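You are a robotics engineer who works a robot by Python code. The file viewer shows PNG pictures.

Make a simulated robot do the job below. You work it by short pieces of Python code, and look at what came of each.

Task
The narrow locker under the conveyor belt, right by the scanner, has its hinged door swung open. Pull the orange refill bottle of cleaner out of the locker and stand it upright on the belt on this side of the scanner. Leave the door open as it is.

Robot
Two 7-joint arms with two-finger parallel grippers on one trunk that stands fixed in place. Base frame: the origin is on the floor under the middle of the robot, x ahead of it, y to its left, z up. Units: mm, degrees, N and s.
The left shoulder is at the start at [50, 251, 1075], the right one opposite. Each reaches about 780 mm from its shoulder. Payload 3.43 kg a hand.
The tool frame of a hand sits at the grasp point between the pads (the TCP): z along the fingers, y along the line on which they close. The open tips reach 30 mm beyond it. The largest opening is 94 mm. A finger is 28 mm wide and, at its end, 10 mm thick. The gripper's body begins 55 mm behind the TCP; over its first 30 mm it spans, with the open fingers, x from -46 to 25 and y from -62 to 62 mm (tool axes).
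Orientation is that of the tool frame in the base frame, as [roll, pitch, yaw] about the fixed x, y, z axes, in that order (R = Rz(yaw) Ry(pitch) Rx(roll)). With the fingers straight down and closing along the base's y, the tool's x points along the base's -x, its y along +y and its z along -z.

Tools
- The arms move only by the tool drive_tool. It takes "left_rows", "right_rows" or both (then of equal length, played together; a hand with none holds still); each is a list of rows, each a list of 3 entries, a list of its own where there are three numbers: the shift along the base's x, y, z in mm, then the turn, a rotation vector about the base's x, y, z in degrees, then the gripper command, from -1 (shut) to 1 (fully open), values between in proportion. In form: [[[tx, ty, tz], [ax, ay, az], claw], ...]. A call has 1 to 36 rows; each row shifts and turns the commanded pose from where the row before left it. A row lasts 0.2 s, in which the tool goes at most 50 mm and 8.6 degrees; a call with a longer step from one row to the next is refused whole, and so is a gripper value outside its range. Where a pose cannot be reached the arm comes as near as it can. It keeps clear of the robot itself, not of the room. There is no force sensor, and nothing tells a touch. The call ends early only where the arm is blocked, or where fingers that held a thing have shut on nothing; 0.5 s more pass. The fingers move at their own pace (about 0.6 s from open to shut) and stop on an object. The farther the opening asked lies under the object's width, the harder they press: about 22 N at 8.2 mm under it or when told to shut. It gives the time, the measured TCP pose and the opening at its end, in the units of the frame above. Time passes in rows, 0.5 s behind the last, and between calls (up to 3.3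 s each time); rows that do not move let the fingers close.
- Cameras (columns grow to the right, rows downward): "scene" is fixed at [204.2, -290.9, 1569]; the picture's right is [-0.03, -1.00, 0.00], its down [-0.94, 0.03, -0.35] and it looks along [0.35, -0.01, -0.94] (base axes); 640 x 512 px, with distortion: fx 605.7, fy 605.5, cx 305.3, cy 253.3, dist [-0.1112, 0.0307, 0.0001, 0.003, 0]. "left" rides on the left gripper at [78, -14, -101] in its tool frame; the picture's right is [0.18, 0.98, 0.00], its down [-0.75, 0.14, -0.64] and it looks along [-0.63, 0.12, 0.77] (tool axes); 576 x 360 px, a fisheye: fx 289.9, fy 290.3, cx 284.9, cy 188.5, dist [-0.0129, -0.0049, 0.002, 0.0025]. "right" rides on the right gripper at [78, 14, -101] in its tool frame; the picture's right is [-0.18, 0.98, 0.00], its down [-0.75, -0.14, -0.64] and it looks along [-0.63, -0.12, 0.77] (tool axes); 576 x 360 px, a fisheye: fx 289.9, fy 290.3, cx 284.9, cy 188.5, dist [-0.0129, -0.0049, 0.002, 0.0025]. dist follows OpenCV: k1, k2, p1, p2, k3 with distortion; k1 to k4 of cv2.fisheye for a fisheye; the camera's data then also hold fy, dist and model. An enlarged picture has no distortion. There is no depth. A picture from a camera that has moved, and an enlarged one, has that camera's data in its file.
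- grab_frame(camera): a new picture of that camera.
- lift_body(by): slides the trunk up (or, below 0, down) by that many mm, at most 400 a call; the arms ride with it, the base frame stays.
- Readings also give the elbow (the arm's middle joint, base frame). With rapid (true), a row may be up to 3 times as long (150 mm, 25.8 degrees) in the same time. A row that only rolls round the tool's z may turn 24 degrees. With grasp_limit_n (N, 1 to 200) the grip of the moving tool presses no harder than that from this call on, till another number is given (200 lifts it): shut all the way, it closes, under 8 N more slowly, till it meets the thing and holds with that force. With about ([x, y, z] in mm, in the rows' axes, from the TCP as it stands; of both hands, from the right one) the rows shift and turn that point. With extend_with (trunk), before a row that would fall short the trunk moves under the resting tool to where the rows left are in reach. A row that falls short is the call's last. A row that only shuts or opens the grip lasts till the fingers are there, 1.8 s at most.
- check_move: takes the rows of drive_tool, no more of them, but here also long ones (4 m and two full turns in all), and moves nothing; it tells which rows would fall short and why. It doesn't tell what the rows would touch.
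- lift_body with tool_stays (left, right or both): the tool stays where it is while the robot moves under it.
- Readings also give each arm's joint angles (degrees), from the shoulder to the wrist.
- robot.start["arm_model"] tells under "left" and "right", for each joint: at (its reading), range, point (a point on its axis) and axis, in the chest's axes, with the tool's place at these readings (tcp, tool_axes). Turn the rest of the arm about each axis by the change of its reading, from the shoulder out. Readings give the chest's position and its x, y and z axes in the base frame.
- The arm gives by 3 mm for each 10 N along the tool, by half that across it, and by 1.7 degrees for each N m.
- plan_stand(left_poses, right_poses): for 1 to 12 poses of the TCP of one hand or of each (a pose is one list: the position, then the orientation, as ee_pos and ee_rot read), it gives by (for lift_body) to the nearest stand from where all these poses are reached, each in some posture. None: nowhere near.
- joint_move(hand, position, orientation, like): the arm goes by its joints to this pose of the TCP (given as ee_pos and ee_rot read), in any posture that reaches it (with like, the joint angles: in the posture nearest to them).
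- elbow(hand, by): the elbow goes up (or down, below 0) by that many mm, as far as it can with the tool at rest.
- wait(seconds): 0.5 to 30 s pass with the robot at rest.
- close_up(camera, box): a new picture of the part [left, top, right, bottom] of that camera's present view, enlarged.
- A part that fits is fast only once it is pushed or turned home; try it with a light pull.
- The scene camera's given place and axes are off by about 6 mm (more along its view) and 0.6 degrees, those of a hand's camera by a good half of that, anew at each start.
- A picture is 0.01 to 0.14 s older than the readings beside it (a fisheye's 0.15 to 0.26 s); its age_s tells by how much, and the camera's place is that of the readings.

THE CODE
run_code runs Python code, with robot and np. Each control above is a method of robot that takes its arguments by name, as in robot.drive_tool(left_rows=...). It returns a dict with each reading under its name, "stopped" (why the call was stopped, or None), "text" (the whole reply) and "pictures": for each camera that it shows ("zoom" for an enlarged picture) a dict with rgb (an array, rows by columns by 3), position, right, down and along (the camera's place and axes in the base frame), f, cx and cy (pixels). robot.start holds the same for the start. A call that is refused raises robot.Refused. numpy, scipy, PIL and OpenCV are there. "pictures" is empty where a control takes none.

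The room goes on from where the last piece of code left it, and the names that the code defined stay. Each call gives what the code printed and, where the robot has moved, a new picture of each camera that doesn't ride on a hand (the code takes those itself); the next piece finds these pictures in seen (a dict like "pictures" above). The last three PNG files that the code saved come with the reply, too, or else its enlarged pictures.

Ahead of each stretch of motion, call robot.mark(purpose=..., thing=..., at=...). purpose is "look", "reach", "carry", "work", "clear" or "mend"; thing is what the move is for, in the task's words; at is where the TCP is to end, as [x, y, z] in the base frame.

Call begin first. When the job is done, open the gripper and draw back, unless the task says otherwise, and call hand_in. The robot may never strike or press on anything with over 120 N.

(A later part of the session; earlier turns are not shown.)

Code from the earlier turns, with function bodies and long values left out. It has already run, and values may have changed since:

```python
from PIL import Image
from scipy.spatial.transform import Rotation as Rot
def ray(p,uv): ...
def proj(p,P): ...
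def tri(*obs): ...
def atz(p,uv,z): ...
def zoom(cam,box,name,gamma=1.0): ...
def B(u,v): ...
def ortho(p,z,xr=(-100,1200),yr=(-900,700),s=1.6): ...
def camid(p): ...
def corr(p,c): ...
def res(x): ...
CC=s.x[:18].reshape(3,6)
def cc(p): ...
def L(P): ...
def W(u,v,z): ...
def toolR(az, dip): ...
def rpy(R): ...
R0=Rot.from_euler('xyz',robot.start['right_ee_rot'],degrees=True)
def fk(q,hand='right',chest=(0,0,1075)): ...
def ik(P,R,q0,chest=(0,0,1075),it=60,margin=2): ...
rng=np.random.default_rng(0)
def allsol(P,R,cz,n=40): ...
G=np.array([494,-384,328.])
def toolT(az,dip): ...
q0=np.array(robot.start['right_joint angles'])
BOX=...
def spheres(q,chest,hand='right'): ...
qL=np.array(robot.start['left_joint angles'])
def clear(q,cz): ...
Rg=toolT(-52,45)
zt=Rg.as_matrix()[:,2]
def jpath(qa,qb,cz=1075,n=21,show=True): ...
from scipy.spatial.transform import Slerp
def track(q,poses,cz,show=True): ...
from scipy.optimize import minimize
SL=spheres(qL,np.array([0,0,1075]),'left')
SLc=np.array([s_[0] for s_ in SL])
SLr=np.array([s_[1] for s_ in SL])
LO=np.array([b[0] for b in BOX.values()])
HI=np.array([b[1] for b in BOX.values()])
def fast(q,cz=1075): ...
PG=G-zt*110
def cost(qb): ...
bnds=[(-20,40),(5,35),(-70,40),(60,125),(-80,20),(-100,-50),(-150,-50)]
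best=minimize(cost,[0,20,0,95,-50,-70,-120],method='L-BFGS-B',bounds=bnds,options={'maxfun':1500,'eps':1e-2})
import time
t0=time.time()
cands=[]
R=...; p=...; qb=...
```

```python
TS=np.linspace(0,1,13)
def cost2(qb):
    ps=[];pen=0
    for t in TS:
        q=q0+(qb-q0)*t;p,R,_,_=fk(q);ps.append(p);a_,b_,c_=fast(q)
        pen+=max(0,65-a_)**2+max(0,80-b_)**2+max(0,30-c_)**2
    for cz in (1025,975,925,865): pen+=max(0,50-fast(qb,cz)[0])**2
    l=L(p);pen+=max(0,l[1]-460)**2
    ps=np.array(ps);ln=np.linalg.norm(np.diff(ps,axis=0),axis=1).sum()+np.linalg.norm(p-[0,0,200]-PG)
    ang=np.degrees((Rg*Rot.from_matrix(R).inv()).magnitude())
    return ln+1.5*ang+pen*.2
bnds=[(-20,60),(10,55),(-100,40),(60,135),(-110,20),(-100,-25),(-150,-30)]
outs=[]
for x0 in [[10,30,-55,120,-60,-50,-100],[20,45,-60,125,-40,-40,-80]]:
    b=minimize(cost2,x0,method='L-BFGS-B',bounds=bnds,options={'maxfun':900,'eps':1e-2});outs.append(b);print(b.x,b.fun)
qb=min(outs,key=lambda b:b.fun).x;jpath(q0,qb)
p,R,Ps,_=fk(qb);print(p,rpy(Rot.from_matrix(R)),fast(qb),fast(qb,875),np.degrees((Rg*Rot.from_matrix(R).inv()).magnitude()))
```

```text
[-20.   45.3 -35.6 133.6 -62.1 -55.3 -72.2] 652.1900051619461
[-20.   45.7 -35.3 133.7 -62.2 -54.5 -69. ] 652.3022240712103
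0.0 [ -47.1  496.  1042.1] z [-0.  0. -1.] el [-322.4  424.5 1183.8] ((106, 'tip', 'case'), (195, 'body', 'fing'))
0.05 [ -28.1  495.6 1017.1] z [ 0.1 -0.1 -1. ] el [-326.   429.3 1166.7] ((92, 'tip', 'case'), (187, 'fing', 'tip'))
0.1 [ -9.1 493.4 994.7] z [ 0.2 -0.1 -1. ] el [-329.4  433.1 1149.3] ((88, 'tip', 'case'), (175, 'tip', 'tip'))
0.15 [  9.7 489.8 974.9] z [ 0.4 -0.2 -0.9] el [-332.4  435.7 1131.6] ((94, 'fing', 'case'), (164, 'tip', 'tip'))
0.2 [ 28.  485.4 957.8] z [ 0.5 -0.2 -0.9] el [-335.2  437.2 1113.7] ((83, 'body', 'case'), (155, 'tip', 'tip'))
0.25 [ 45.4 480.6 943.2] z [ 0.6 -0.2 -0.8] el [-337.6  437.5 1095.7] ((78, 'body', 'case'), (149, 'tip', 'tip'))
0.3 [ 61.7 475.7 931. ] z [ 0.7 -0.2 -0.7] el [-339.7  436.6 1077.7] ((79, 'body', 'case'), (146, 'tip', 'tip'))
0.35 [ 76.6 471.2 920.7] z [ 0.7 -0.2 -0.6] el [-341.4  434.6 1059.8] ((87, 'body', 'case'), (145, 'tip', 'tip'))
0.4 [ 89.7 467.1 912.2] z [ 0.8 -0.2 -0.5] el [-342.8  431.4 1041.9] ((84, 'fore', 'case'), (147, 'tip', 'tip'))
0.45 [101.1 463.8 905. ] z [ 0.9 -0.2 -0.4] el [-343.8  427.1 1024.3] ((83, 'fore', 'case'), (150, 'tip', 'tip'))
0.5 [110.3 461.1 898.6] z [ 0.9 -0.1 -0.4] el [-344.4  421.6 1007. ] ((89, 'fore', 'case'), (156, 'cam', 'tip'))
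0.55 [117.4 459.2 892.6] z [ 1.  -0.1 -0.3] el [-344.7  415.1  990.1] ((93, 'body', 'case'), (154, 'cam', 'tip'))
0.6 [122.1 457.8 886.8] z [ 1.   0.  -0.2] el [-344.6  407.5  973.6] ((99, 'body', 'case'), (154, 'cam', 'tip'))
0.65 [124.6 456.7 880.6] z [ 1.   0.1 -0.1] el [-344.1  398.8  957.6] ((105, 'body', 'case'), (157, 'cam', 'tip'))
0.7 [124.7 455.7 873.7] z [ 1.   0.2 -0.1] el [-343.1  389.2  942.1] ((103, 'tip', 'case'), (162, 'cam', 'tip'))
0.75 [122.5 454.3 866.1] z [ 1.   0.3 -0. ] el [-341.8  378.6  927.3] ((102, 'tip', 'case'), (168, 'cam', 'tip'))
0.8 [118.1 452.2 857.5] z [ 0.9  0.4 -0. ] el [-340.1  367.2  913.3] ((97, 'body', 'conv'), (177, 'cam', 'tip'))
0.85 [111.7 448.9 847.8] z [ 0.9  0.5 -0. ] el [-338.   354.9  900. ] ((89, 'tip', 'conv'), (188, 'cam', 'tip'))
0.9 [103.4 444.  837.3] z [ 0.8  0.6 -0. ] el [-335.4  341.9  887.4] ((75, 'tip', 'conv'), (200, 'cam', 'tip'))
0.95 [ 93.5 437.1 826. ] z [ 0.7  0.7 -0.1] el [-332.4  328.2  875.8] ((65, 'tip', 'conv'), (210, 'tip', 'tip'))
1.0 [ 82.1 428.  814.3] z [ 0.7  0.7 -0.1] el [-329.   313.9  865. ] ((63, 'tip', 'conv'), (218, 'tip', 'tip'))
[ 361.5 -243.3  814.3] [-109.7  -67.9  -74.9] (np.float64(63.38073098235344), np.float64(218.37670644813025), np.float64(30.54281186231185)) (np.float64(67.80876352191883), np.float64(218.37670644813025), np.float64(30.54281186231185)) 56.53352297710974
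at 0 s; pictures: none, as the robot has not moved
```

```python
def evalq(qb):
    p,R,Ps,_=fk(qb);R=Rot.from_matrix(R)
    print('qb',qb,L(p),L(R.as_matrix()[:,2]),round(np.degrees((Rg*R.inv()).magnitude())))
    for d in [-30,-15,0,15,30]:
        _,_,Ps,A=fk(qb);J=np.vstack([np.cross(A,p-Ps).T/300,A.T]);n=np.linalg.svd(J)[2][-1];n*=np.sign(n[1])
        q2_,e,Ps=ik(p,R,qb+n*d)
        print('  ',d,q2_,np.min([fast(q0+(q2_-q0)*t) for t in np.linspace(0,1,21)],axis=0))
    return p,R
for qb in [[-20,45,-35,133,-62,-55,-72],[-12,38,-42,125,-62,-60,-80],[-10,36,-45,120,-62,-62,-80],[-15,42,-42,128,-62,-66,-75]]:
    qb=np.array(qb,float);p,R=evalq(qb)
    pa=p-[0,0,220];sl=Slerp([0,1],Rot.concatenate([R,Rg]))
    q=track(qb,[(pa+(PG-pa)*t,sl(t)) for t in np.linspace(0,1,12)],855,False)
    q=track(q,[(PG+(G-PG)*t,Rg) for t in np.linspace(0,1,3)],855,True)
```

```text
qb [-20.  45. -35. 133. -62. -55. -72.] [ 81.9 431.9 812.5] [ 0.7  0.7 -0.1] 56
   -30 [-29.7  30.6 -21.2 133.  -61.4 -40.2 -82.7] [ 59.2 141.5  33.2]
   -15 [-25.7  38.  -27.4 133.  -62.2 -47.6 -77. ] [ 59.2 143.7  33.2]
   0 [-20.  45. -35. 133. -62. -55. -72.] [ 59.2 145.6  33.2]
   15 [-13.   50.7 -43.7 133.  -61.2 -61.7 -67.8] [ 59.2 147.3  33.2]
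   30 [ -5.4  54.8 -52.7 133.  -60.2 -67.2 -64.3] [ 59.2 148.6  33.2]
[ 85.4 543.9 405.8] [  7.9  19.8 -29.7  89.1 -23.8 -80.1 -94.9] 0.000 el [-168.2  316.8  576.7] ((12, 'tip', 'postR'), (258, 'fore', 'tip'))
[ 80.5 582.5 366.9] [ 12.1  19.6 -29.2  75.  -22.9 -69.6 -92.7] 0.000 el [-153.3  330.5  581.3] ((8, 'tip', 'postR'), (300, 'upper', 'cam'))
[ 75.6 621.1 328. ] [ 18.6  17.8 -29.6  56.8 -23.6 -57.6 -89.6] 0.000 el [-124.9  346.4  589.1] ((3, 'tip', 'postR'), (289, 'upper', 'tip'))
qb [-12.  38. -42. 125. -62. -60. -80.] [108.  432.2 781.1] [ 0.6  0.8 -0.2] 53
   -30 [-22.9  24.4 -27.1 125.  -64.4 -44.9 -89.6] [ 41.4 152.1  19. ]
   -15 [-18.1  31.6 -34.  125.  -63.5 -52.5 -84.6] [ 40.2 152.7  22.8]
   0 [-12.  38. -42. 125. -62. -60. -80.] [ 39.2 153.3  22.8]
   15 [ -4.9  43.2 -50.8 125.  -60.1 -66.7 -75.8] [ 38.3 154.   22.8]
   30 [  2.8  46.9 -59.9 125.  -58.1 -72.6 -72.1] [ 37.6 153.6  22.8]
[ 85.4 543.9 405.8] [  7.6  19.2 -28.9  89.1 -24.3 -79.8 -95.6] 0.000 el [-167.4  313.9  575.5] ((12, 'tip', 'postR'), (258, 'fore', 'tip'))
[ 80.5 582.5 366.9] [ 11.8  19.1 -28.4  75.  -23.4 -69.4 -93.3] 0.000 el [-152.4  328.1  580.2] ((8, 'tip', 'postR'), (300, 'upper', 'cam'))
[ 75.6 621.1 328. ] [ 18.4  17.4 -28.7  56.8 -24.2 -57.5 -90.1] 0.000 el [-124.2  344.7  588.3] ((3, 'tip', 'postR'), (289, 'upper', 'tip'))
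qb [-10.  36. -45. 120. -62. -62. -80.] [111.6 429.9 751.6] [ 0.6  0.8 -0.2] 50
   -30 [-21.2  23.1 -29.4 120.  -65.9 -47.  -89. ] [ 22.7 160.7  12.8]
   -15 [-16.2  29.9 -36.7 120.  -64.2 -54.7 -84.4] [ 20.8 160.5  18.4]
   0 [-10.  36. -45. 120. -62. -62. -80.] [ 19.  160.3  19.5]
   15 [ -2.8  40.8 -54.  120.  -59.6 -68.6 -75.9] [ 17.4 160.4  19.5]
   30 [  4.8  44.3 -63.2 120.  -57.  -74.4 -72.1] [ 15.9 160.6  19.5]
[ 85.4 543.9 405.8] [  7.9  19.7 -29.6  89.1 -23.9 -80.  -95. ] 0.000 el [-168.1  316.4  576.5] ((12, 'tip', 'postR'), (258, 'fore', 'tip'))
[ 80.5 582.5 366.9] [ 12.1  19.5 -29.1  75.  -23.  -69.6 -92.8] 0.000 el [-153.1  330.2  581.1] ((8, 'tip', 'postR'), (300, 'upper', 'cam'))
[ 75.6 621.1 328. ] [ 18.6  17.7 -29.4  56.8 -23.7 -57.6 -89.7] 0.000 el [-124.8  346.1  589. ] ((3, 'tip', 'postR'), (289, 'upper', 'tip'))
qb [-15.  42. -42. 128. -62. -66. -75.] [ 75.2 435.9 781. ] [ 0.5  0.8 -0.2] 48
   -30 [-26.2  28.6 -26.9 128.  -65.  -51.  -83.7] [ 39.5 150.6  18.7]
   -15 [-21.3  35.7 -33.8 128.  -63.8 -58.7 -79.2] [ 38.4 150.9  18.7]
   0 [-15.  42. -42. 128. -62. -66. -75.] [ 37.4 151.3  18.7]
   15 [ -7.6  47.  -51.  128.  -60.  -72.5 -71.1] [ 36.5 152.   18.7]
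   30 [  0.3  50.6 -60.2 128.  -57.9 -78.1 -67.7] [ 35.9 152.6  18.7]
[ 85.4 543.9 405.8] [  8.7  21.  -31.5  89.1 -22.6 -80.6 -93.6] 0.000 el [-169.9  322.8  579.2] ((12, 'tip', 'postR'), (258, 'fore', 'tip'))
[ 80.5 582.5 366.9] [ 12.7  20.6 -31.   75.  -21.8 -70.1 -91.5] 0.000 el [-154.8  335.4  583.5] ((8, 'tip', 'postR'), (300, 'upper', 'cam'))
[ 75.6 621.1 328. ] [ 19.1  18.6 -31.4  56.8 -22.5 -58.  -88.6] 0.000 el [-126.1  349.9  590.8] ((3, 'tip', 'postR'), (289, 'upper', 'tip'))
at 0 s; pictures: none, as the robot has not moved
```

```python
Rg=toolT(-57,45);zt=Rg.as_matrix()[:,2];PG=G-zt*110
qb=np.array([-18,44,-36,133,-62,-54,-74.])
print(jpath(q0,qb,show=False));p1,R1,Ps,_=fk(qb);R1=Rot.from_matrix(R1);print(p1,L(p1),rpy(R1),Ps[3],Ps[5])
print(robot.plan_stand(right_poses=[list(p1)+list(rpy(R1))])['text'],robot.plan_stand(right_poses=[list(G)+list(rpy(Rg))])['text'])
for q,Ps in allsol(p1,R1,1075,30): print(q,round(np.linalg.norm(q-qb)),jpath(q0,q,n=11,show=False))
qg,_,_=ik(G,Rg,[18.6,17.8,-29.6,56.8,-23.6,-57.6,-89.6],(0,0,855))
print('out')
q=track(qg,[(W(*w),Rg) for w in [(76,621,345),(88,570,365),(98,520,400),(100,480,450),(95,460,510),(90,455,560)]],855)
q=track(q,[(W(*w),toolT(az,45)) for w,az in [((90,455,780),-57),((88,455,830),-57),((85,455,880),-57),((80,455,930),-57),((70,455,980),-57),((50,460,1030),-57),((10,480,1050),-60),((-50,500,1050),-65),((-110,520,1050),-70),((-170,545,1050),-70),((-230,590,1050),-70),((-270,650,1050),-70),((-285,710,1040),-70),((-285,710,1000),-70)]],1075)
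```

```text
(66, 144)
[ 370.2 -235.7  820.1] [ 93.6 428.8 820.1] [-106.7  -68.9  -76.6] [  -3.3 -449.4  858.6] [ 181.3 -228.3  839.8]
by: 0.0 by: -200.0
[ -35.8   -8.2   -1.5  133.     2.7  -13.1 -169.9] 139 (66, 87)
[ -35.8   -8.2   -1.5  133.     2.7  -13.1 -169.9] 139 (66, 87)
[ -35.8   -8.3   -1.5  133.     2.7  -13.1 -170. ] 139 (66, 87)
[ -35.8   -8.3   -1.5  133.     2.7  -13.1 -170. ] 139 (66, 87)
[ -35.8   -8.1   -1.5  133.     2.2  -13.1 -169.4] 138 (66, 87)
[ -35.1    2.5   -6.6  133.   -34.5  -16.4 -127.1] 89 (66, 107)
[-31.9  18.9 -15.1 133.  123.2  29.1  84.2] 260 (65, 98)
[-31.8  19.2 -15.3 133.  123.1  29.4  84.6] 260 (66, 98)
[-30.5  23.2 -17.7 133.  121.   33.   88.9] 262 (66, 100)
[-18.3  43.7 -35.7 133.  -62.  -53.7 -74.2] 1 (66, 145)
[  0.4  55.3 -58.  133.  -59.8 -68.7 -64.7] 35 (66, 146)
[  1.2  55.5 -58.9 133.  -59.7 -69.2 -64.4] 37 (66, 146)
[ 20.5  59.4 -80.5 133.  -56.9 -78.8 -58.2] 68 (66, 143)
[ 31.3  59.8 -92.4 133.  124.9  83.5 124.9] 315 (66, 141)
[ 36.1  59.5 -97.6 133.  -54.3 -85.5 -53.6] 92 (66, 140)
[  45.    58.5 -107.5  133.   -52.5  -89.4  -50.7] 106 (66, 137)
[  57.4   55.4 -121.4  133.   130.7   95.4  134.1] 340 (66, 122)
[  65.8   51.8 -131.2  133.   133.9  100.1  138.4] 351 (66, 111)
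[161.2 136.8 145.  133.  118.   53.1 105.4] 387 (66, 132)
[161.5 136.5 144.6 133.  -62.  -53.5 -74.4] 271 (66, 138)
[165.  133.3 140.2 133.  -61.7 -57.1 -72. ] 269 (66, 138)
[168.  131.  136.6 133.  -61.4 -59.9 -70.2] 268 (66, 139)
out
[ 76. 621. 345.] [ 19.1  17.1 -27.9  59.5 -23.4 -63.9 -89.1] 0.000 el [-120.6  346.1  589.3] ((3, 'tip', 'postR'), (287, 'upper', 'tip'))
[ 88. 570. 365.] [ 13.3  16.  -29.2  72.9 -25.5 -73.7 -89. ] 0.000 el [-136.   322.9  578. ] ((15, 'tip', 'postR'), (294, 'fore', 'tip'))
[ 98. 520. 400.] [  8.8  14.8 -31.   86.4 -27.9 -84.6 -90.5] 0.000 el [-146.6  302.3  570.6] ((28, 'tip', 'postR'), (255, 'fore', 'tip'))
[100. 480. 450.] [  6.   14.  -32.8 100.1 -30.1 -96.1 -94.2] 0.000 el [-153.5  289.4  567. ] ((55, 'tip', 'postR'), (205, 'fore', 'tip'))
[ 95. 460. 510.] [   6.4   14.   -33.4  112.4  -31.4 -107.3 -100.3] 0.000 el [-152.1  290.4  567.2] ((69, 'tip', 'postR'), (152, 'fore', 'tip'))
[ 90. 455. 560.] [   6.5    9.2  -29.2  120.3  -36.9 -112.8 -111.5] 0.000 el [-134.3  275.4  563.5] ((72, 'tip', 'postR'), (110, 'fore', 'tip'))
[ 90. 455. 780.] [   6.5    9.2  -29.2  120.3  -36.9 -112.8 -111.5] 0.000 el [-134.3  275.4  783.5] ((45, 'tip', 'conv'), (110, 'fore', 'tip'))
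[ 88. 455. 830.] [   6.5   -3.8  -21.2  125.7  -49.5 -111.7 -129.8] 0.000 el [-87.3 230.5 782.5] ((74, 'tip', 'conv'), (71, 'fore', 'tip'))
[ 85. 455. 880.] [  11.   -13.2  -17.3  129.5  -58.9 -112.6 -144.1] 0.000 el [-38.7 213.  795.5] ((117, 'tip', 'conv'), (42, 'fore', 'tip'))
[ 80. 455. 930.] [  17.8  -21.   -14.2  132.   -67.5 -113.  -156.9] 0.008 el [  8.5 207.  818. ] ((129, 'tip', 'case'), (34, 'fore', 'tip'))
[ 70. 455. 980.] [  23.4  -21.   -12.3  134.5  -69.9 -113.  -164.3] 0.095 el [ 25.4 224.9 829.1] ((118, 'tip', 'case'), (47, 'fore', 'fing'))
[  50.  460. 1030.] [  30.6  -21.    -9.3  134.8  -72.6 -113.  -170. ] 0.171 el [ 46.1 247.1 846.9] ((112, 'tip', 'case'), (44, 'fore', 'cam'))
[  10.  480. 1050.] [  35.4  -21.    -4.2  133.7  -75.3 -113.  -170. ] 0.211 el [ 58.5 261.9 860.6] ((102, 'tip', 'case'), (50, 'fore', 'cam'))
[ -50.  500. 1050.] [  34.5  -14.7    2.8  137.4  -71.5 -113.  -170. ] 0.261 el [ 36.5 287.5 848.8] ((77, 'tip', 'case'), (94, 'fore', 'cam'))
[-110.  520. 1050.] [  31.8   -3.6   13.5  140.4  -60.2 -113.  -170. ] 0.294 el [-11.1 325.3 832.4] ((47, 'tip', 'case'), (150, 'fore', 'tip'))
[-170.  545. 1050.] [  24.6   11.5   30.1  142.   -35.7 -113.  -170. ] 0.312 el [-96.  357.8 818.8] ((27, 'tip', 'case'), (234, 'fore', 'tip'))
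[-230.  590. 1050.] [  20.8   28.2   45.6  132.2  -12.8 -113.  -170. ] 0.254 el [-178.5  394.2  841.2] ((56, 'tip', 'case'), (299, 'upper', 'cam'))
[-270.  650. 1050.] [  24.7   40.9   47.3  116.1   -4.4 -113.  -170. ] 0.138 el [-216.8  430.1  884.9] ((100, 'tip', 'case'), (304, 'upper', 'cam'))
[-285.  710. 1040.] [  32.6   46.6   41.7  102.4   -4.  -112.7 -169.7] 0.000 el [-220.   454.6  918.8] ((105, 'fore', 'case'), (299, 'upper', 'cam'))
[-285.  710. 1000.] [  26.7   41.3   45.8  104.5   -4.8 -108.1 -169.6] 0.000 el [-213.4  435.6  890. ] ((88, 'tip', 'case'), (302, 'upper', 'cam'))
at 0 s; pictures: scene
```

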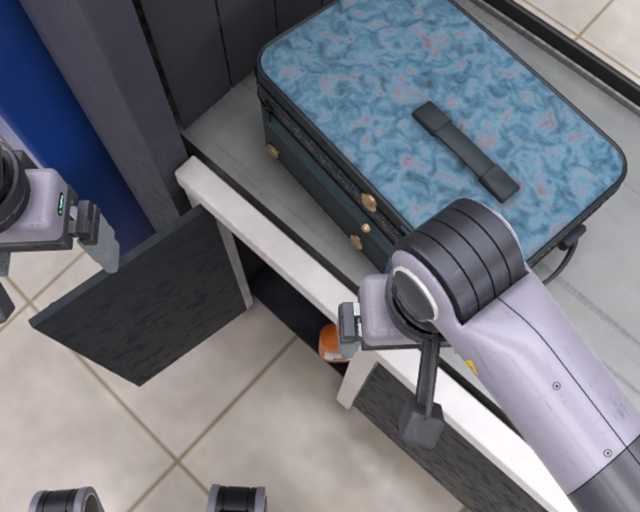

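```python
from scipy.interpolate import PchipInterpolator, CubicSpline
def spl(wps,step=30):
    w=np.array(wps,float);d=np.r_[0,np.cumsum(np.linalg.norm(np.diff(w[:,:3],axis=0),axis=1))]
    f=PchipInterpolator(d,w);return f(np.linspace(0,d[-1],int(d[-1]/step)+2))
for dip in (30,35,40): print(dip,robot.plan_stand(right_poses=[list(G)+list(rpy(toolT(-55,dip)))])['text'])
for dip,cz0,cz1,az1,az2 in [(35,865,1200,-15,-55),(35,865,1120,0,-50)]:
    print('=====',dip,cz0,cz1,az1,az2)
    Rg=toolT(-55,dip);zt=Rg.as_matrix()[:,2];PG=G-zt*110
    pa=p1-[0,0,1075-cz0];sl=Slerp([0,1],Rot.concatenate([R1,Rg]))
    q=track(qb,[(pa+(PG-pa)*t,sl(t)) for t in np.linspace(0,1,12)],cz0,False)
    q=track(q,[(PG+(G-PG)*t,Rg) for t in np.linspace(0,1,3)],cz0,True)
    w=spl([(76,621,328,-55),(76,621,345,-55),(88,570,365,-54),(100,500,410,-42),(100,458,480,az1)],50)
    q=track(q,[(W(*x[:3]),toolT(x[3],dip)) for x in w],cz0)
    z1=480+cz1-cz0
    w=spl([(100,458,z1,az1),(75,470,950,az1),(20,500,1030,az1),(-120,530,1050,(az1+az2)/2),(-240,600,1050,az2),(-285,710,1035,az2),(-285,710,1000,az2)],50)
    q=track(q,[(W(*x[:3]),toolT(x[3],dip)) for x in w],cz1)
```

```text
30 by: None
35 by: None
40 by: -200.0
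===== 35 865 1200 -15 -55
[ 91.6 532.4 391.1] [  6.8  12.  -30.1  78.4 -42.3 -76.7 -85.3] 0.000 el [-143.2  285.9  575.9] ((18, 'tip', 'postR'), (298, 'fore', 'tip'))
[ 83.6 576.8 359.5] [ 12.2  12.8 -29.   64.7 -41.2 -67.5 -81.2] 0.000 el [-127.4  308.1  582.9] ((10, 'tip', 'postR'), (295, 'upper', 'cam'))
[ 75.6 621.1 328. ] [ 20.4  11.9 -29.3  45.3 -42.6 -56.5 -74.7] 0.000 el [-96.2 333.  596.2] ((2, 'tip', 'postR'), (280, 'upper', 'tip'))
[ 76. 621. 328.] [ 20.4  11.8 -29.3  45.2 -42.6 -56.5 -74.6] 0.000 el [-95.8 333.  596.2] ((3, 'tip', 'postR'), (280, 'upper', 'tip'))
[ 81.5 598.4 356.8] [ 14.7  13.5 -28.3  60.6 -40.3 -64.2 -81.3] 0.000 el [-121.4  319.3  587.3] ((8, 'tip', 'postR'), (291, 'upper', 'cam'))
[ 92.2 550.  375.1] [  8.5  13.  -30.2  73.2 -41.6 -71.  -84.4] 0.000 el [-140.8  295.4  578.5] ((19, 'tip', 'postR'), (300, 'upper', 'cam'))
[ 99.5 509.6 401.1] [  2.3  15.5 -33.1  87.  -41.7 -73.2 -90.2] 0.000 el [-172.   281.1  576.2] ((30, 'tip', 'postR'), (294, 'fore', 'tip'))
[100.  479.9 435.5] [ -3.4  21.8 -35.5 101.7 -38.8 -71.6 -98.2] 0.000 el [-214.   282.6  583.9] ((42, 'tip', 'postR'), (274, 'fore', 'tip'))
[100. 458. 480.] [  -7.3   33.8  -36.9  117.   -29.6  -64.7 -108.3] 0.000 el [-264.8  310.4  611. ] ((55, 'tip', 'postR'), (240, 'cam', 'tip'))
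[100. 458. 815.] [  -7.3   33.8  -36.9  117.   -29.6  -64.7 -108.3] 0.000 el [-264.8  310.4  946. ] ((53, 'tip', 'conv'), (240, 'cam', 'tip'))
[ 96.  459.9 865.9] [  -6.2   36.5  -34.5  126.6  -23.8  -72.1 -113.6] 0.000 el [-269.1  323.4  953.5] ((98, 'tip', 'conv'), (200, 'cam', 'tip'))
[ 86.  464.6 913. ] [  -4.8   39.6  -30.9  134.9  -17.4  -78.7 -117.6] 0.000 el [-273.8  338.6  963.5] ((106, 'tip', 'case'), (173, 'cam', 'tip'))
[ 72.7 471.2 956.6] [  -3.    43.   -25.8  141.9   -9.9  -84.7 -120.6] 0.000 el [-278.2  355.4  975.8] ((99, 'tip', 'case'), (160, 'cam', 'tip'))
[  49.7  485.4 1002.3] [  -0.9   40.6  -13.8  142.     0.5  -87.2 -130.5] 0.093 el [-266.7  358.   970.9] ((74, 'tip', 'case'), (162, 'fore', 'tip'))
[  18.2  500.6 1030.6] [  -2.5   33.9    4.7  142.    12.   -88.6 -146.6] 0.144 el [-255.9  337.5  953.9] ((66, 'tip', 'case'), (183, 'fore', 'tip'))
[ -24.   510.4 1041. ] [  -0.1   16.7   22.7  142.    13.8  -93.9 -169.3] 0.180 el [-197.9  291.2  917.6] ((64, 'tip', 'case'), (219, 'body', 'tip'))
[ -74.7  519.1 1047.7] [  -1.6   17.9   33.9  142.    17.   -96.3 -170. ] 0.204 el [-209.1  290.8  919.9] ((67, 'tip', 'case'), (262, 'fore', 'tip'))
[-123.  531. 1050.] [  -4.4   18.5   43.9  142.    18.7  -96.6 -170. ] 0.188 el [-224.3  283.2  921.9] ((73, 'tip', 'case'), (298, 'fore', 'tip'))
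[-169.8  549.9 1050. ] [  -5.6   17.4   50.9  142.    15.8  -96.7 -170. ] 0.128 el [-226.8  275.3  920.7] ((77, 'tip', 'case'), (322, 'fore', 'tip'))
[-213.8  575.7 1050. ] [  -5.    16.1   55.5  142.    10.8  -96.7 -170. ] 0.031 el [-222.   272.6  918.7] ((82, 'tip', 'case'), (326, 'upper', 'cam'))
[-245.   607.3 1049.9] [  -4.8   19.6   58.6  136.1   11.8  -93.9 -169.9] 0.000 el [-234.1  285.3  925.5] ((92, 'tip', 'case'), (328, 'upper', 'cam'))
[-269.4  662.5 1046.6] [  -3.3   27.    58.3  122.7   14.1  -87.4 -170. ] 0.000 el [-252.6  315.2  942.3] ((102, 'tip', 'case'), (330, 'upper', 'cam'))
[-284.1  707.  1038.3] [  -1.5   32.1   56.4  111.3   14.9  -80.9 -170. ] 0.000 el [-262.   337.3  956.6] ((105, 'tip', 'case'), (330, 'upper', 'cam'))
[-285.  710. 1000.] [  -3.8   28.5   55.5  108.6   13.8  -73.9 -170. ] 0.000 el [-257.7  318.7  946. ] ((83, 'tip', 'case'), (331, 'upper', 'cam'))
===== 35 865 1120 0 -50
[ 91.6 532.4 391.1] [  6.8  12.  -30.1  78.4 -42.3 -76.7 -85.3] 0.000 el [-143.2  285.9  575.9] ((18, 'tip', 'postR'), (298, 'fore', 'tip'))
[ 83.6 576.8 359.5] [ 12.2  12.8 -29.   64.7 -41.2 -67.5 -81.2] 0.000 el [-127.4  308.1  582.9] ((10, 'tip', 'postR'), (295, 'upper', 'cam'))
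[ 75.6 621.1 328. ] [ 20.4  11.9 -29.3  45.3 -42.6 -56.5 -74.7] 0.000 el [-96.2 333.  596.2] ((2, 'tip', 'postR'), (280, 'upper', 'tip'))
[ 76. 621. 328.] [ 20.4  11.8 -29.3  45.2 -42.6 -56.5 -74.6] 0.000 el [-95.8 333.  596.2] ((3, 'tip', 'postR'), (280, 'upper', 'tip'))
[ 81.5 598.4 356.8] [ 14.7  13.5 -28.3  60.6 -40.3 -64.2 -81.3] 0.000 el [-121.4  319.3  587.3] ((8, 'tip', 'postR'), (291, 'upper', 'cam'))
[ 92.2 550.  375.1] [  8.5  12.9 -30.2  73.1 -41.7 -71.  -84.3] 0.000 el [-140.5  295.3  578.5] ((19, 'tip', 'postR'), (300, 'upper', 'cam'))
[ 99.5 509.6 401.1] [  2.3  15.4 -33.   86.9 -41.8 -73.3 -90.2] 0.000 el [-171.4  280.9  576.1] ((30, 'tip', 'postR'), (294, 'fore', 'tip'))
[100.  479.9 435.5] [ -4.   24.  -35.9 102.8 -37.4 -68.8 -99.3] 0.000 el [-223.4  288.1  587.9] ((42, 'tip', 'postR'), (277, 'fore', 'tip'))
[100. 458. 480.] [  -7.1   44.5  -38.2  118.3  -21.9  -50.7 -111.6] 0.000 el [-293.   344.8  643.8] ((56, 'fing', 'postR'), (245, 'cam', 'tip'))
[100. 458. 735.] [  -7.1   44.5  -38.2  118.3  -21.9  -50.7 -111.6] 0.000 el [-293.   344.8  898.8] ((16, 'tip', 'conv'), (245, 'cam', 'tip'))
[ 98.6 458.6 786.9] [  -5.3   48.9  -36.3  127.9  -14.5  -58.2 -115. ] 0.000 el [-298.6  363.1  914.9] ((26, 'tip', 'conv'), (204, 'cam', 'tip'))
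[ 94.7 460.5 835.9] [  -2.7   53.1  -33.4  136.    -6.9  -64.9 -117.4] 0.000 el [-301.6  381.1  931.9] ((67, 'tip', 'conv'), (172, 'cam', 'tip'))
[ 88.5 463.4 882.1] [   0.9   57.1  -29.5  142.     1.8  -70.6 -118.9] 0.008 el [-302.3  399.   950.3] ((97, 'tip', 'case'), (151, 'cam', 'tip'))
[ 80.5 467.3 925.7] [   7.4   59.1  -25.   142.    13.5  -73.2 -122.4] 0.086 el [-293.9  416.7  963.6] ((76, 'tip', 'case'), (143, 'cam', 'tip'))
[ 69.1 473.5 968.2] [  11.9   59.9  -15.1  142.    28.5  -77.9 -129.1] 0.134 el [-288.2  428.1  973.7] ((57, 'tip', 'case'), (137, 'body', 'tip'))
[  43.5  489.  1011.5] [   8.6   62.2    5.   142.    46.   -81.7 -137.6] 0.140 el [-302.5  427.2  988.1] ((63, 'tip', 'case'), (148, 'body', 'tip'))
[  10.7  502.9 1033. ] [   2.5   54.9   24.8  142.    54.7  -89.  -150.1] 0.126 el [-301.9  405.3  957.2] ((77, 'tip', 'case'), (178, 'fing', 'tip'))
[ -33.   512.  1042.5] [   8.6   42.    35.7  142.    52.7 -105.5 -161.1] 0.142 el [-257.9  392.7  911.9] ((84, 'tip', 'case'), (219, 'fing', 'tip'))
[ -83.   520.7 1048.4] [   8.4   40.4   45.6  142.    49.8 -113.  -162.7] 0.158 el [-255.4  388.4  907. ] ((90, 'tip', 'case'), (266, 'body', 'tip'))
[-129.3  533.1 1050. ] [   1.8   41.4   55.   142.    47.4 -113.  -161.8] 0.142 el [-278.4  372.5  907.9] ((95, 'tip', 'case'), (304, 'body', 'tip'))
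[-175.2  552.6 1050. ] [  -2.    39.8   59.9  142.    39.  -113.  -161.5] 0.095 el [-285.8  357.9  902.3] ((94, 'tip', 'case'), (325, 'fore', 'cam'))
[-217.3  578.4 1050. ] [  -3.3   36.9   61.7  142.    28.7 -111.9 -162.3] 0.013 el [-282.3  345.8  892.4] ((86, 'tip', 'case'), (334, 'fore', 'cam'))
[-246.8  610.3 1049.8] [  -3.7   38.1   63.4  134.9   26.7 -106.9 -165. ] 0.000 el [-286.8  347.9  896.5] ((92, 'tip', 'case'), (334, 'upper', 'cam'))
[-270.4  665.2 1046.3] [  -2.1   41.9   61.8  121.6   26.2  -98.2 -168.4] 0.000 el [-292.   362.8  909.9] ((101, 'tip', 'case'), (333, 'upper', 'cam'))
[-284.3  707.5 1038. ] [  -0.8   44.9   59.2  111.2   25.9  -90.8 -170. ] 0.000 el [-295.4  374.5  921.3] ((104, 'tip', 'case'), (332, 'upper', 'cam'))
[-285.  710. 1000.] [  -4.6   40.5   58.8  110.7   24.9  -84.4 -169.9] 0.000 el [-294.1  352.7  904.5] ((82, 'tip', 'case'), (335, 'upper', 'cam'))
at 0 s; pictures: scene
```

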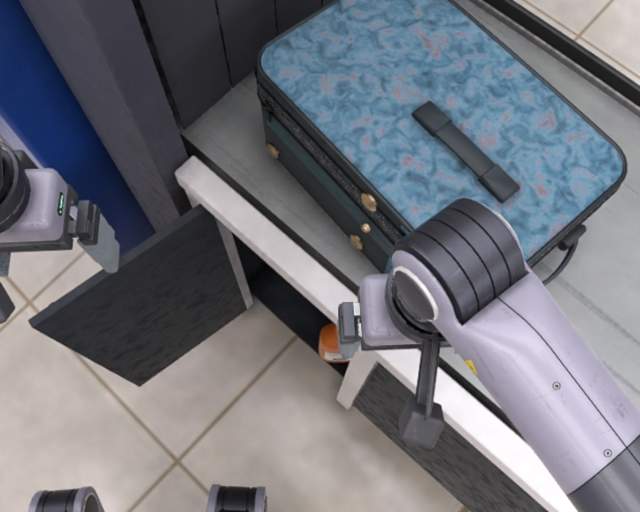

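```python
robot.mark(purpose='reach',thing='orange refill bottle of cleaner',at=[494,-384,328])
r=robot.joint_move(hand='right',position=[float(x) for x in p1],orientation=[float(x) for x in rpy(R1)],like=[float(x) for x in qb])
print(r['text']);last=r
```

```text
time_s: 4.0
left_ee_pos: [398.9, -65.3, 1081.9]
left_ee_rot: [179.9, 0.0, 179.9]
left_width: 94.2
left_joint angles: [112.9, -5.7, -80.7, 67.4, -71.0, 104.5, -102.5]
left_elbow: [318.2, 201.9, 1189.7]
right_ee_pos: [369.2, -235.9, 820.3]
right_ee_rot: [-107.0, -68.8, -76.3]
right_width: 94.1
right_joint angles: [-18.7, 43.5, -35.2, 133.1, -61.9, -53.4, -74.5]
right_elbow: [-4.3, -446.7, 858.6]
trunk travel left (down, up): [-290.0, 141.0]
chest position: [-0.6, 0.2, 1075.5]
chest axes: [[1.0, 0.0, 0.0], [0.0, 1.0, 0.0], [0.0, 0.0, 1.0]]
at 4 s; pictures: scene
```

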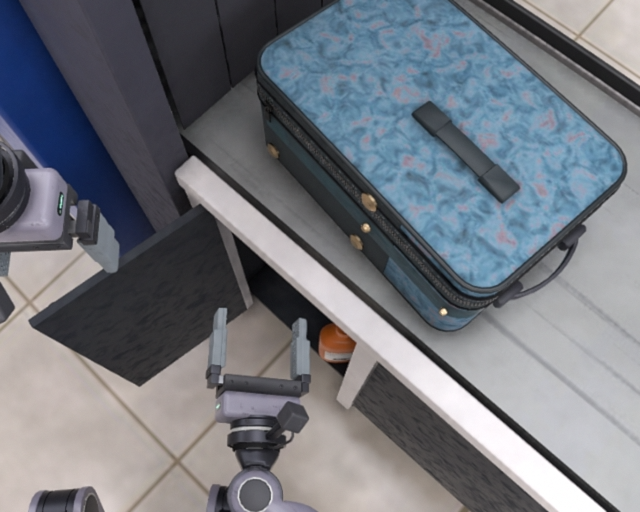

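```python
scene1=seen['scene']
def snap(cam,name,gamma=0.75):
    p=robot.grab_frame(camera=cam)['pictures'][cam]
    im=(255*(p['rgb']/255.)**gamma).astype(np.uint8)
    Image.fromarray(im).resize((im.shape[1]*2,im.shape[0]*2),Image.LANCZOS).save(name+'.png');return p
right1=snap('right','right1');st1=last
zs3=zoom('scene',[300,305,380,385],'zs3',0.7)
zs4=zoom('scene',[190,290,330,430],'zs4',0.8)
```

```text
zs3 (512, 640, 3) {'position': array([ 204.2, -290.9, 1569. ]), 'right': array([-0., -1.,  0.]), 'down': array([-0.9,  0. , -0.3]), 'along': array([ 0.3, -0. , -0.9]), 'f': 3838.0, 'cx': 99.3, 'cy': -328.2, 'age_s': 0.089}
zs4 (512, 640, 3) {'position': array([ 204.2, -290.9, 1569. ]), 'right': array([-0., -1.,  0.]), 'down': array([-0.9,  0. , -0.3]), 'along': array([ 0.3, -0. , -0.9]), 'f': 2173.8, 'cx': 485.8, 'cy': -131.9, 'age_s': 0.089}
at 4 s; pictures: right1.png, zs3.png, zs4.png
```

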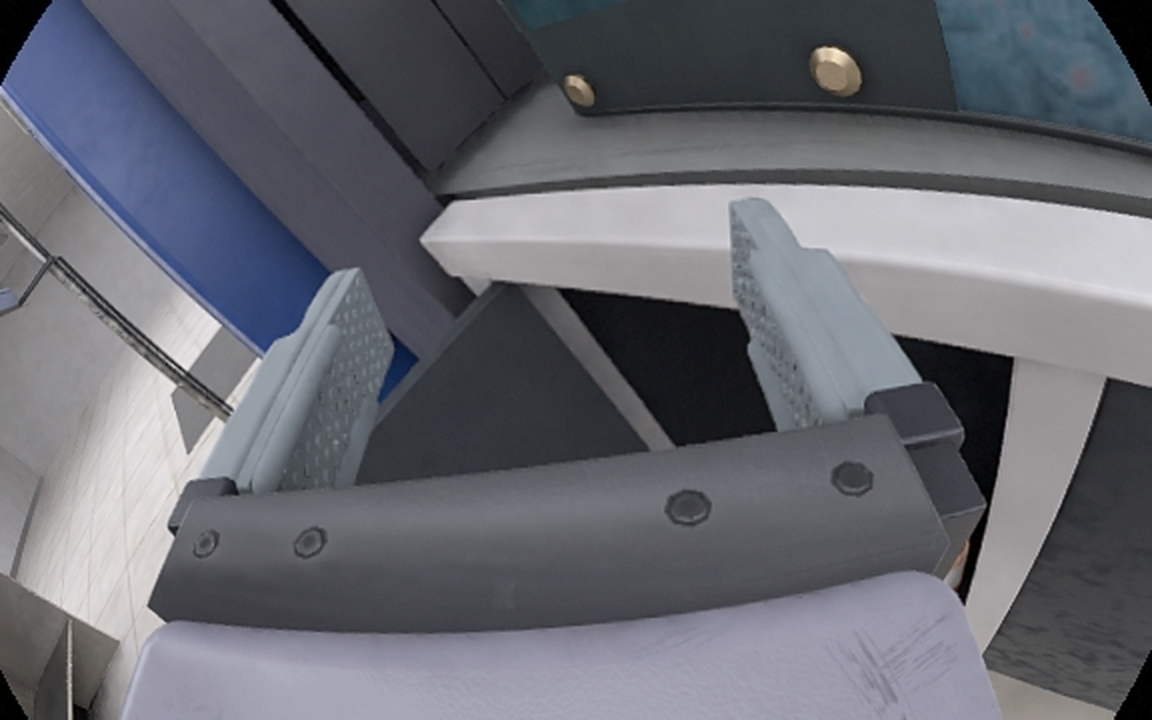

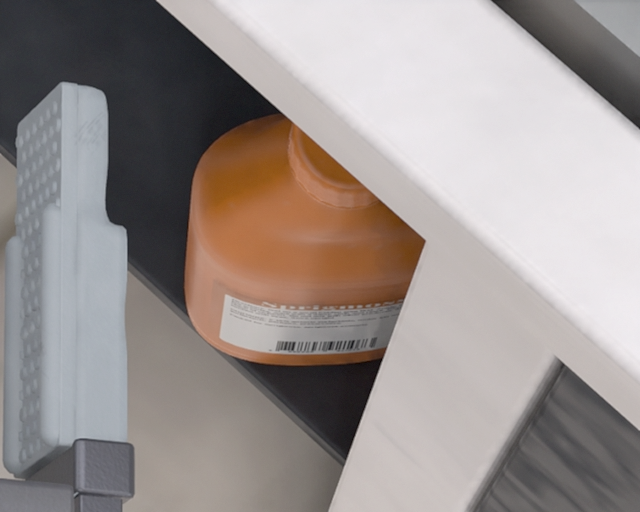

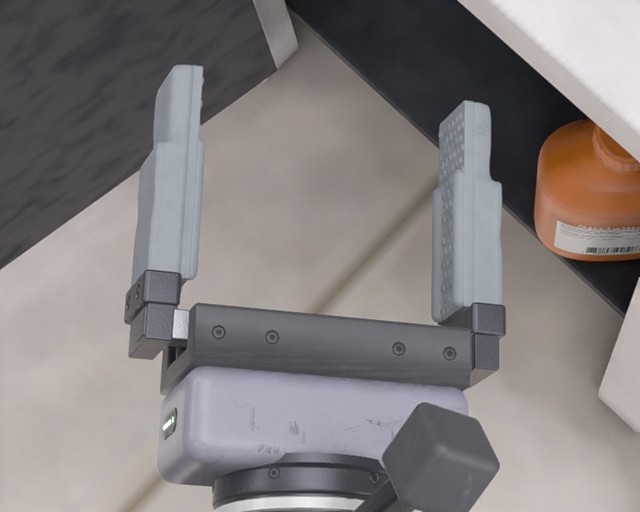

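```python
def pose(r=None):
    r=r or last
    return np.array(r['right_ee_pos'],float),Rot.from_euler('xyz',r['right_ee_rot'],degrees=True)
def mkrows(poses,claw,start=None):
    P,R=start or pose();rows=[]
    for i,(p,Rr) in enumerate(poses):
        c=claw[i] if hasattr(claw,'__len__') else claw
        rows.append([[float(x) for x in p-P],[float(x) for x in (Rr*R.inv()).as_rotvec(degrees=True)],float(c)]);P,R=p,Rr
    return rows
qn=np.array(last['right_joint angles']);Pn,Rn=pose()
for dip in (40,45,50):
  for cz1 in (1075,1140,1200):
    for az1 in (-10,10):
        cz0=860;Rg=toolT(-55,dip);zt=Rg.as_matrix()[:,2];PG=G-zt*110
        A=[(PG,Rg),(G,Rg)]+[(W(*x[:3]),toolT(x[3],dip)) for x in [(76,621,345,-55),(88,570,365,-54),(105,500,410,-40),(120,458,480,az1)]]
        Bp=[(W(*x[:3]),toolT(x[3],dip)) for x in [(120,460,950,az1),(90,510,1040,az1-15),(0,540,1050,-50),(-100,545,1050,-68),(-210,600,1050,-68),(-280,710,1035,-60),(-280,710,1000,-60)]]
        al=[(p+[0,0,1075-cz0],R) for p,R in A]+[(p+[0,0,1075-cz1],R) for p,R in Bp]
        q=qn;P,R=Pn,Rn;Q=[];E=[]
        for p,Rr in al:
            sl=Slerp([0,1],Rot.concatenate([R,Rr]))
            for t in np.linspace(0,1,int(np.linalg.norm(p-P)/25)+2)[1:]:
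                q,e,Ps=ik(P+(p-P)*t,sl(t),q);Q.append(q);E.append(e)
            P,R=p,Rr
        Q=np.array(Q)
        print(dip,cz1,az1,'min',Q.min(0).round(),'max',Q.max(0).round(),'%.3f'%max(E),robot.check_move(right_rows=mkrows(al,1))['text'][:200])
```

```text
40 1075 -10 min [ -17.   14. -145.   51.  -58. -113. -138.] max [165. 113. -24. 142.  69. -56. -69.] 0.161 right hand would fall short: row 10, 11, 12, 13 (row 10: joint 3, 6 at its end (1 is at the shoulder); short by 9.0 mm and 2.0 degrees; another posture of the arm reaches the last pose; with extend_wi
40 1075 10 min [ -17.   14. -145.   51.  -58. -113. -136.] max [165. 113. -16. 142.  69. -47. -69.] 0.161 right hand would fall short: row 10, 11, 12, 13 (row 10: joint 3, 6 at its end (1 is at the shoulder); short by 10.0 mm and 2.0 degrees; another posture of the arm reaches the last pose; with extend_w
40 1140 -10 min [ -17.   14. -145.   51.  -58. -113. -131.] max [150. 119. -25. 142.  55. -52. -65.] 0.035 right hand would fall short: row 11, 12 (row 11: joint 3, 4, 6 at its end (1 is at the shoulder); short by 119.0 mm and 0.0 degrees; another posture of the arm reaches the last pose; with extend_with 
40 1140 10 min [ -17.   14. -145.   51.  -58. -113. -129.] max [150. 119. -21. 142.  55. -47. -65.] 0.035 right hand would fall short: row 11, 12 (row 11: joint 3, 4, 6 at its end (1 is at the shoulder); short by 118.0 mm and 0.0 degrees; another posture of the arm reaches the last pose; with extend_with 
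40 1200 -10 min [ -17.   14.  -91.   51.  -58. -113. -128.] max [ 72. 115. -22. 142.  41. -51. -64.] 0.013 every row is in reach
40 1200 10 min [ -17.   14.  -91.   51.  -58. -113. -128.] max [ 72. 115. -25. 142.  41. -47. -64.] 0.013 every row is in reach
45 1075 -10 min [ -17.   15. -145.   53.  -56. -113. -133.] max [168. 111. -27. 141.  74. -56. -72.] 0.192 right hand would fall short: row 10, 11, 12, 13 (row 10: joint 1, 3, 6 at its end (1 is at the shoulder); short by 5.0 mm and 1.0 degrees; another posture of the arm reaches the last pose; with extend
45 1075 10 min [ -17.   15. -145.   53.  -56. -113. -133.] max [168. 111. -21. 142.  74. -52. -72.] 0.192 right hand would fall short: row 10, 11, 12, 13 (row 10: joint 1, 3, 6 at its end (1 is at the shoulder); short by 6.0 mm and 1.0 degrees; another posture of the arm reaches the last pose; with extend
45 1140 -10 min [ -17.   15. -145.   53.  -56. -113. -131.] max [155. 114. -26. 140.  59. -56. -69.] 0.017 right hand would fall short: row 11 (row 11: joint 3, 6 at its end (1 is at the shoulder); short by 114.0 mm and 0.0 degrees; another posture of the arm reaches the last pose; with extend_with the rob
45 1140 10 min [ -17.   15. -145.   53.  -56. -113. -133.] max [155. 114. -21. 141.  59. -52. -69.] 0.017 right hand would fall short: row 11 (row 11: joint 3, 6 at its end (1 is at the shoulder); short by 114.0 mm and 0.0 degrees; another posture of the arm reaches the last pose; with extend_with the rob
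45 1200 -10 min [ -17.   15.  -76.   53.  -56. -113. -128.] max [ 56. 117. -23. 142.  52. -46. -66.] 0.000 every row is in reach
45 1200 10 min [ -17.   15.  -76.   53.  -56. -113. -132.] max [ 56. 117. -23. 142.  52. -46. -66.] 0.000 every row is in reach
50 1075 -10 min [ -17.   17. -145.   55.  -55. -113. -134.] max [168. 109. -27. 139.  76. -56. -74.] 0.201 right hand would fall short: row 10, 11, 12, 13 (row 10: joint 1, 3, 6 at its end (1 is at the shoulder); short by 4.0 mm and 0.0 degrees; another posture of the arm reaches the last pose; with extend
50 1075 10 min [ -17.   17. -145.   55.  -55. -113. -136.] max [168. 109. -22. 139.  76. -56. -74.] 0.201 right hand would fall short: row 10, 11, 12, 13 (row 10: joint 1, 3, 6 at its end (1 is at the shoulder); short by 6.0 mm and 1.0 degrees; another posture of the arm reaches the last pose; with extend
50 1140 -10 min [ -17.   17. -145.   55.  -55. -113. -130.] max [158. 112. -27. 138.  63. -56. -72.] 0.008 every row is in reach
50 1140 10 min [ -17.   17. -145.   55.  -55. -113. -136.] max [158. 112. -21. 139.  63. -56. -72.] 0.008 every row is in reach
50 1200 -10 min [ -17.   17.  -69.   55.  -55. -113. -128.] max [ 51. 119. -24. 140.  62. -45. -67.] 0.000 every row is in reach
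50 1200 10 min [ -17.   17.  -69.   55.  -55. -113. -136.] max [ 51. 119. -22. 140.  62. -45. -67.] 0.000 every row is in reach
at 4 s; pictures: scene
```

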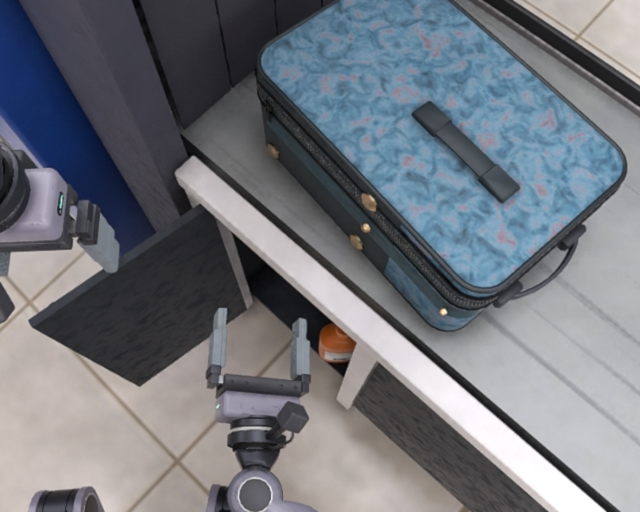

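```python
m=[fast(qn,cz)[0] for cz in range(1075,850,-20)];print(np.round(m))
assert min(m)>40
robot.mark(purpose='reach',thing='orange refill bottle of cleaner',at=[494,-384,328])
last=robot.lift_body(by=-215);print(last['text'])
right2=snap('right','right2',0.6);left2=snap('left','left2',0.6);st2=last
```

```text
[66. 55. 49. 48. 48. 48. 52. 62. 74. 74. 74. 74.]
time_s: 7.2
left_ee_pos: [398.4, -65.0, 866.8]
left_ee_rot: [179.9, 0.0, 179.9]
left_width: 94.2
left_joint angles: [113.0, -5.7, -80.7, 67.3, -70.9, 104.5, -102.6]
left_elbow: [318.9, 203.3, 978.7]
right_ee_pos: [370.9, -235.1, 605.8]
right_ee_rot: [-106.9, -68.9, -76.3]
right_width: 94.1
right_joint angles: [-18.6, 43.4, -35.1, 133.2, -61.7, -53.4, -74.8]
right_elbow: [-5.1, -448.3, 645.7]
trunk travel left (down, up): [-75.0, 356.0]
chest position: [-0.6, -0.8, 860.5]
chest axes: [[1.0, 0.0, 0.0], [0.0, 1.0, 0.0], [0.0, 0.0, 1.0]]
at 7 s; pictures: scene, right2.png, left2.png
```

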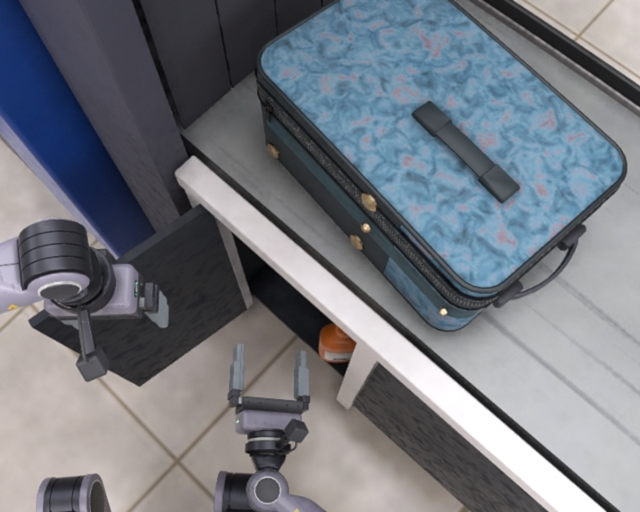

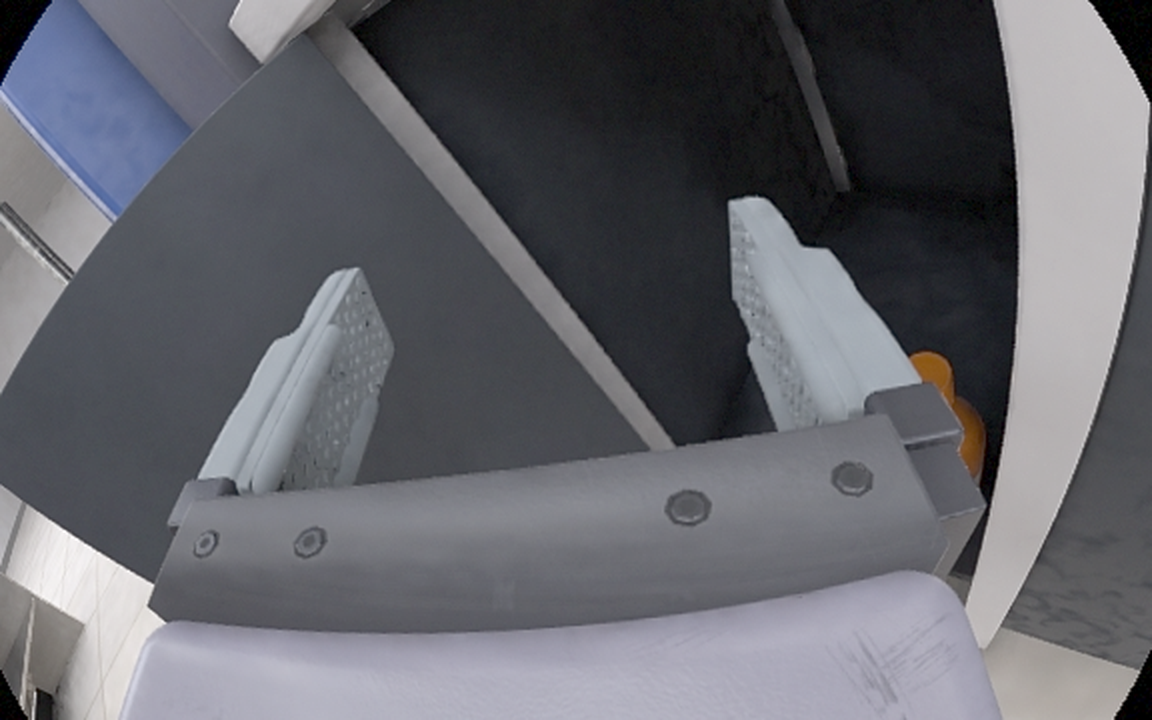

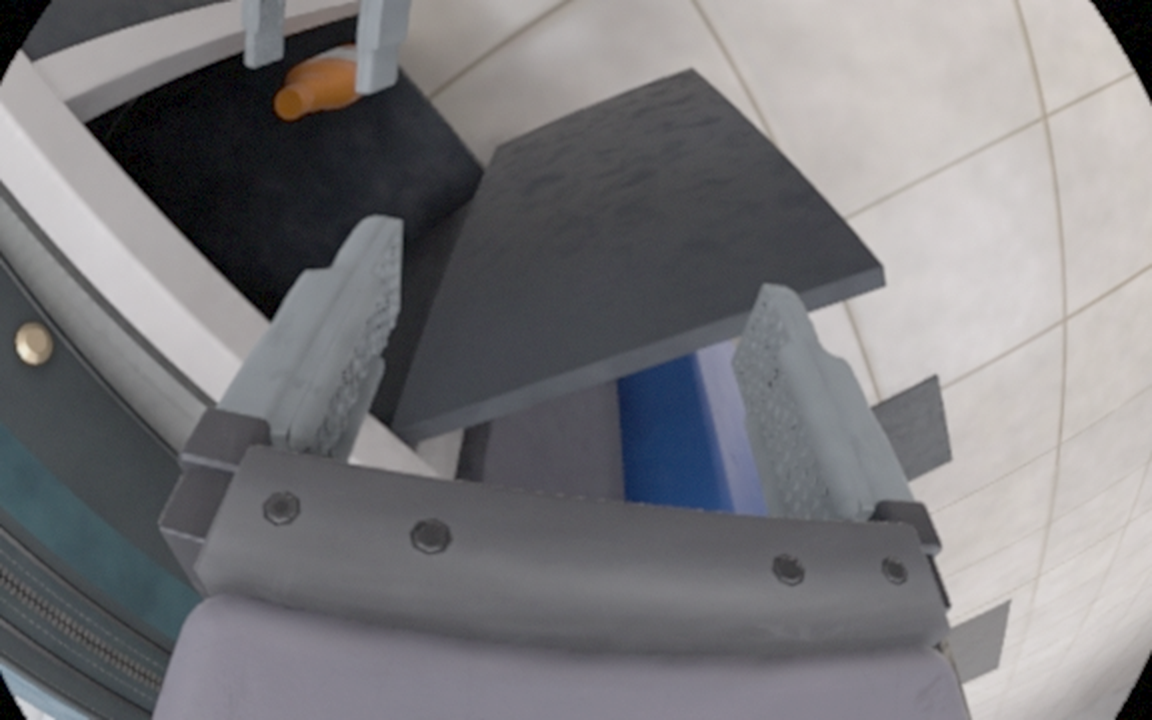

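```python
zr3=zoom('right',[440,160,510,250],'zr3',0.6)
zl3=zoom('left',[125,10,195,75],'zl3',0.6)
RL0=Rot.from_euler('xyz',robot.start['left_ee_rot'],degrees=True)
def ccr(p,st):
    Rr=pose(st)[1]*R0.inv();return corr(p,np.r_[Rr.apply(CC[2,:3]),Rr.apply(CC[2,3:])])
C=np.array([494,-384,344.])
print(proj(ccr(zr3,st2),C),proj(zr3,C),proj(corr(zl3,CC[1]),C),proj(cc(zs3),C))
```

```text
zr3 (576, 576, 3) {'position': array([ 275. , -272.1,  684.1]), 'right': array([-0.1, -0.9, -0.5]), 'down': array([-0.7,  0.4, -0.6]), 'along': array([ 0.7,  0.3, -0.6]), 'f': 1364.6, 'cx': -814.3, 'cy': 184.6, 'age_s': 0.219}
zl3 (576, 576, 3) {'position': array([321.4, -78.6, 968.6]), 'right': array([-0.2,  1. , -0. ]), 'down': array([0.8, 0.1, 0.6]), 'along': array([ 0.6,  0.1, -0.8]), 'f': 1453.9, 'cx': 1070.5, 'cy': 1196.7, 'age_s': 0.225}
[[182.3 188.3]] [[198.3 191.9]] [[221.8 370.9]] [[355.5 132.2]]
at 7 s; pictures: zr3.png, zl3.png
```

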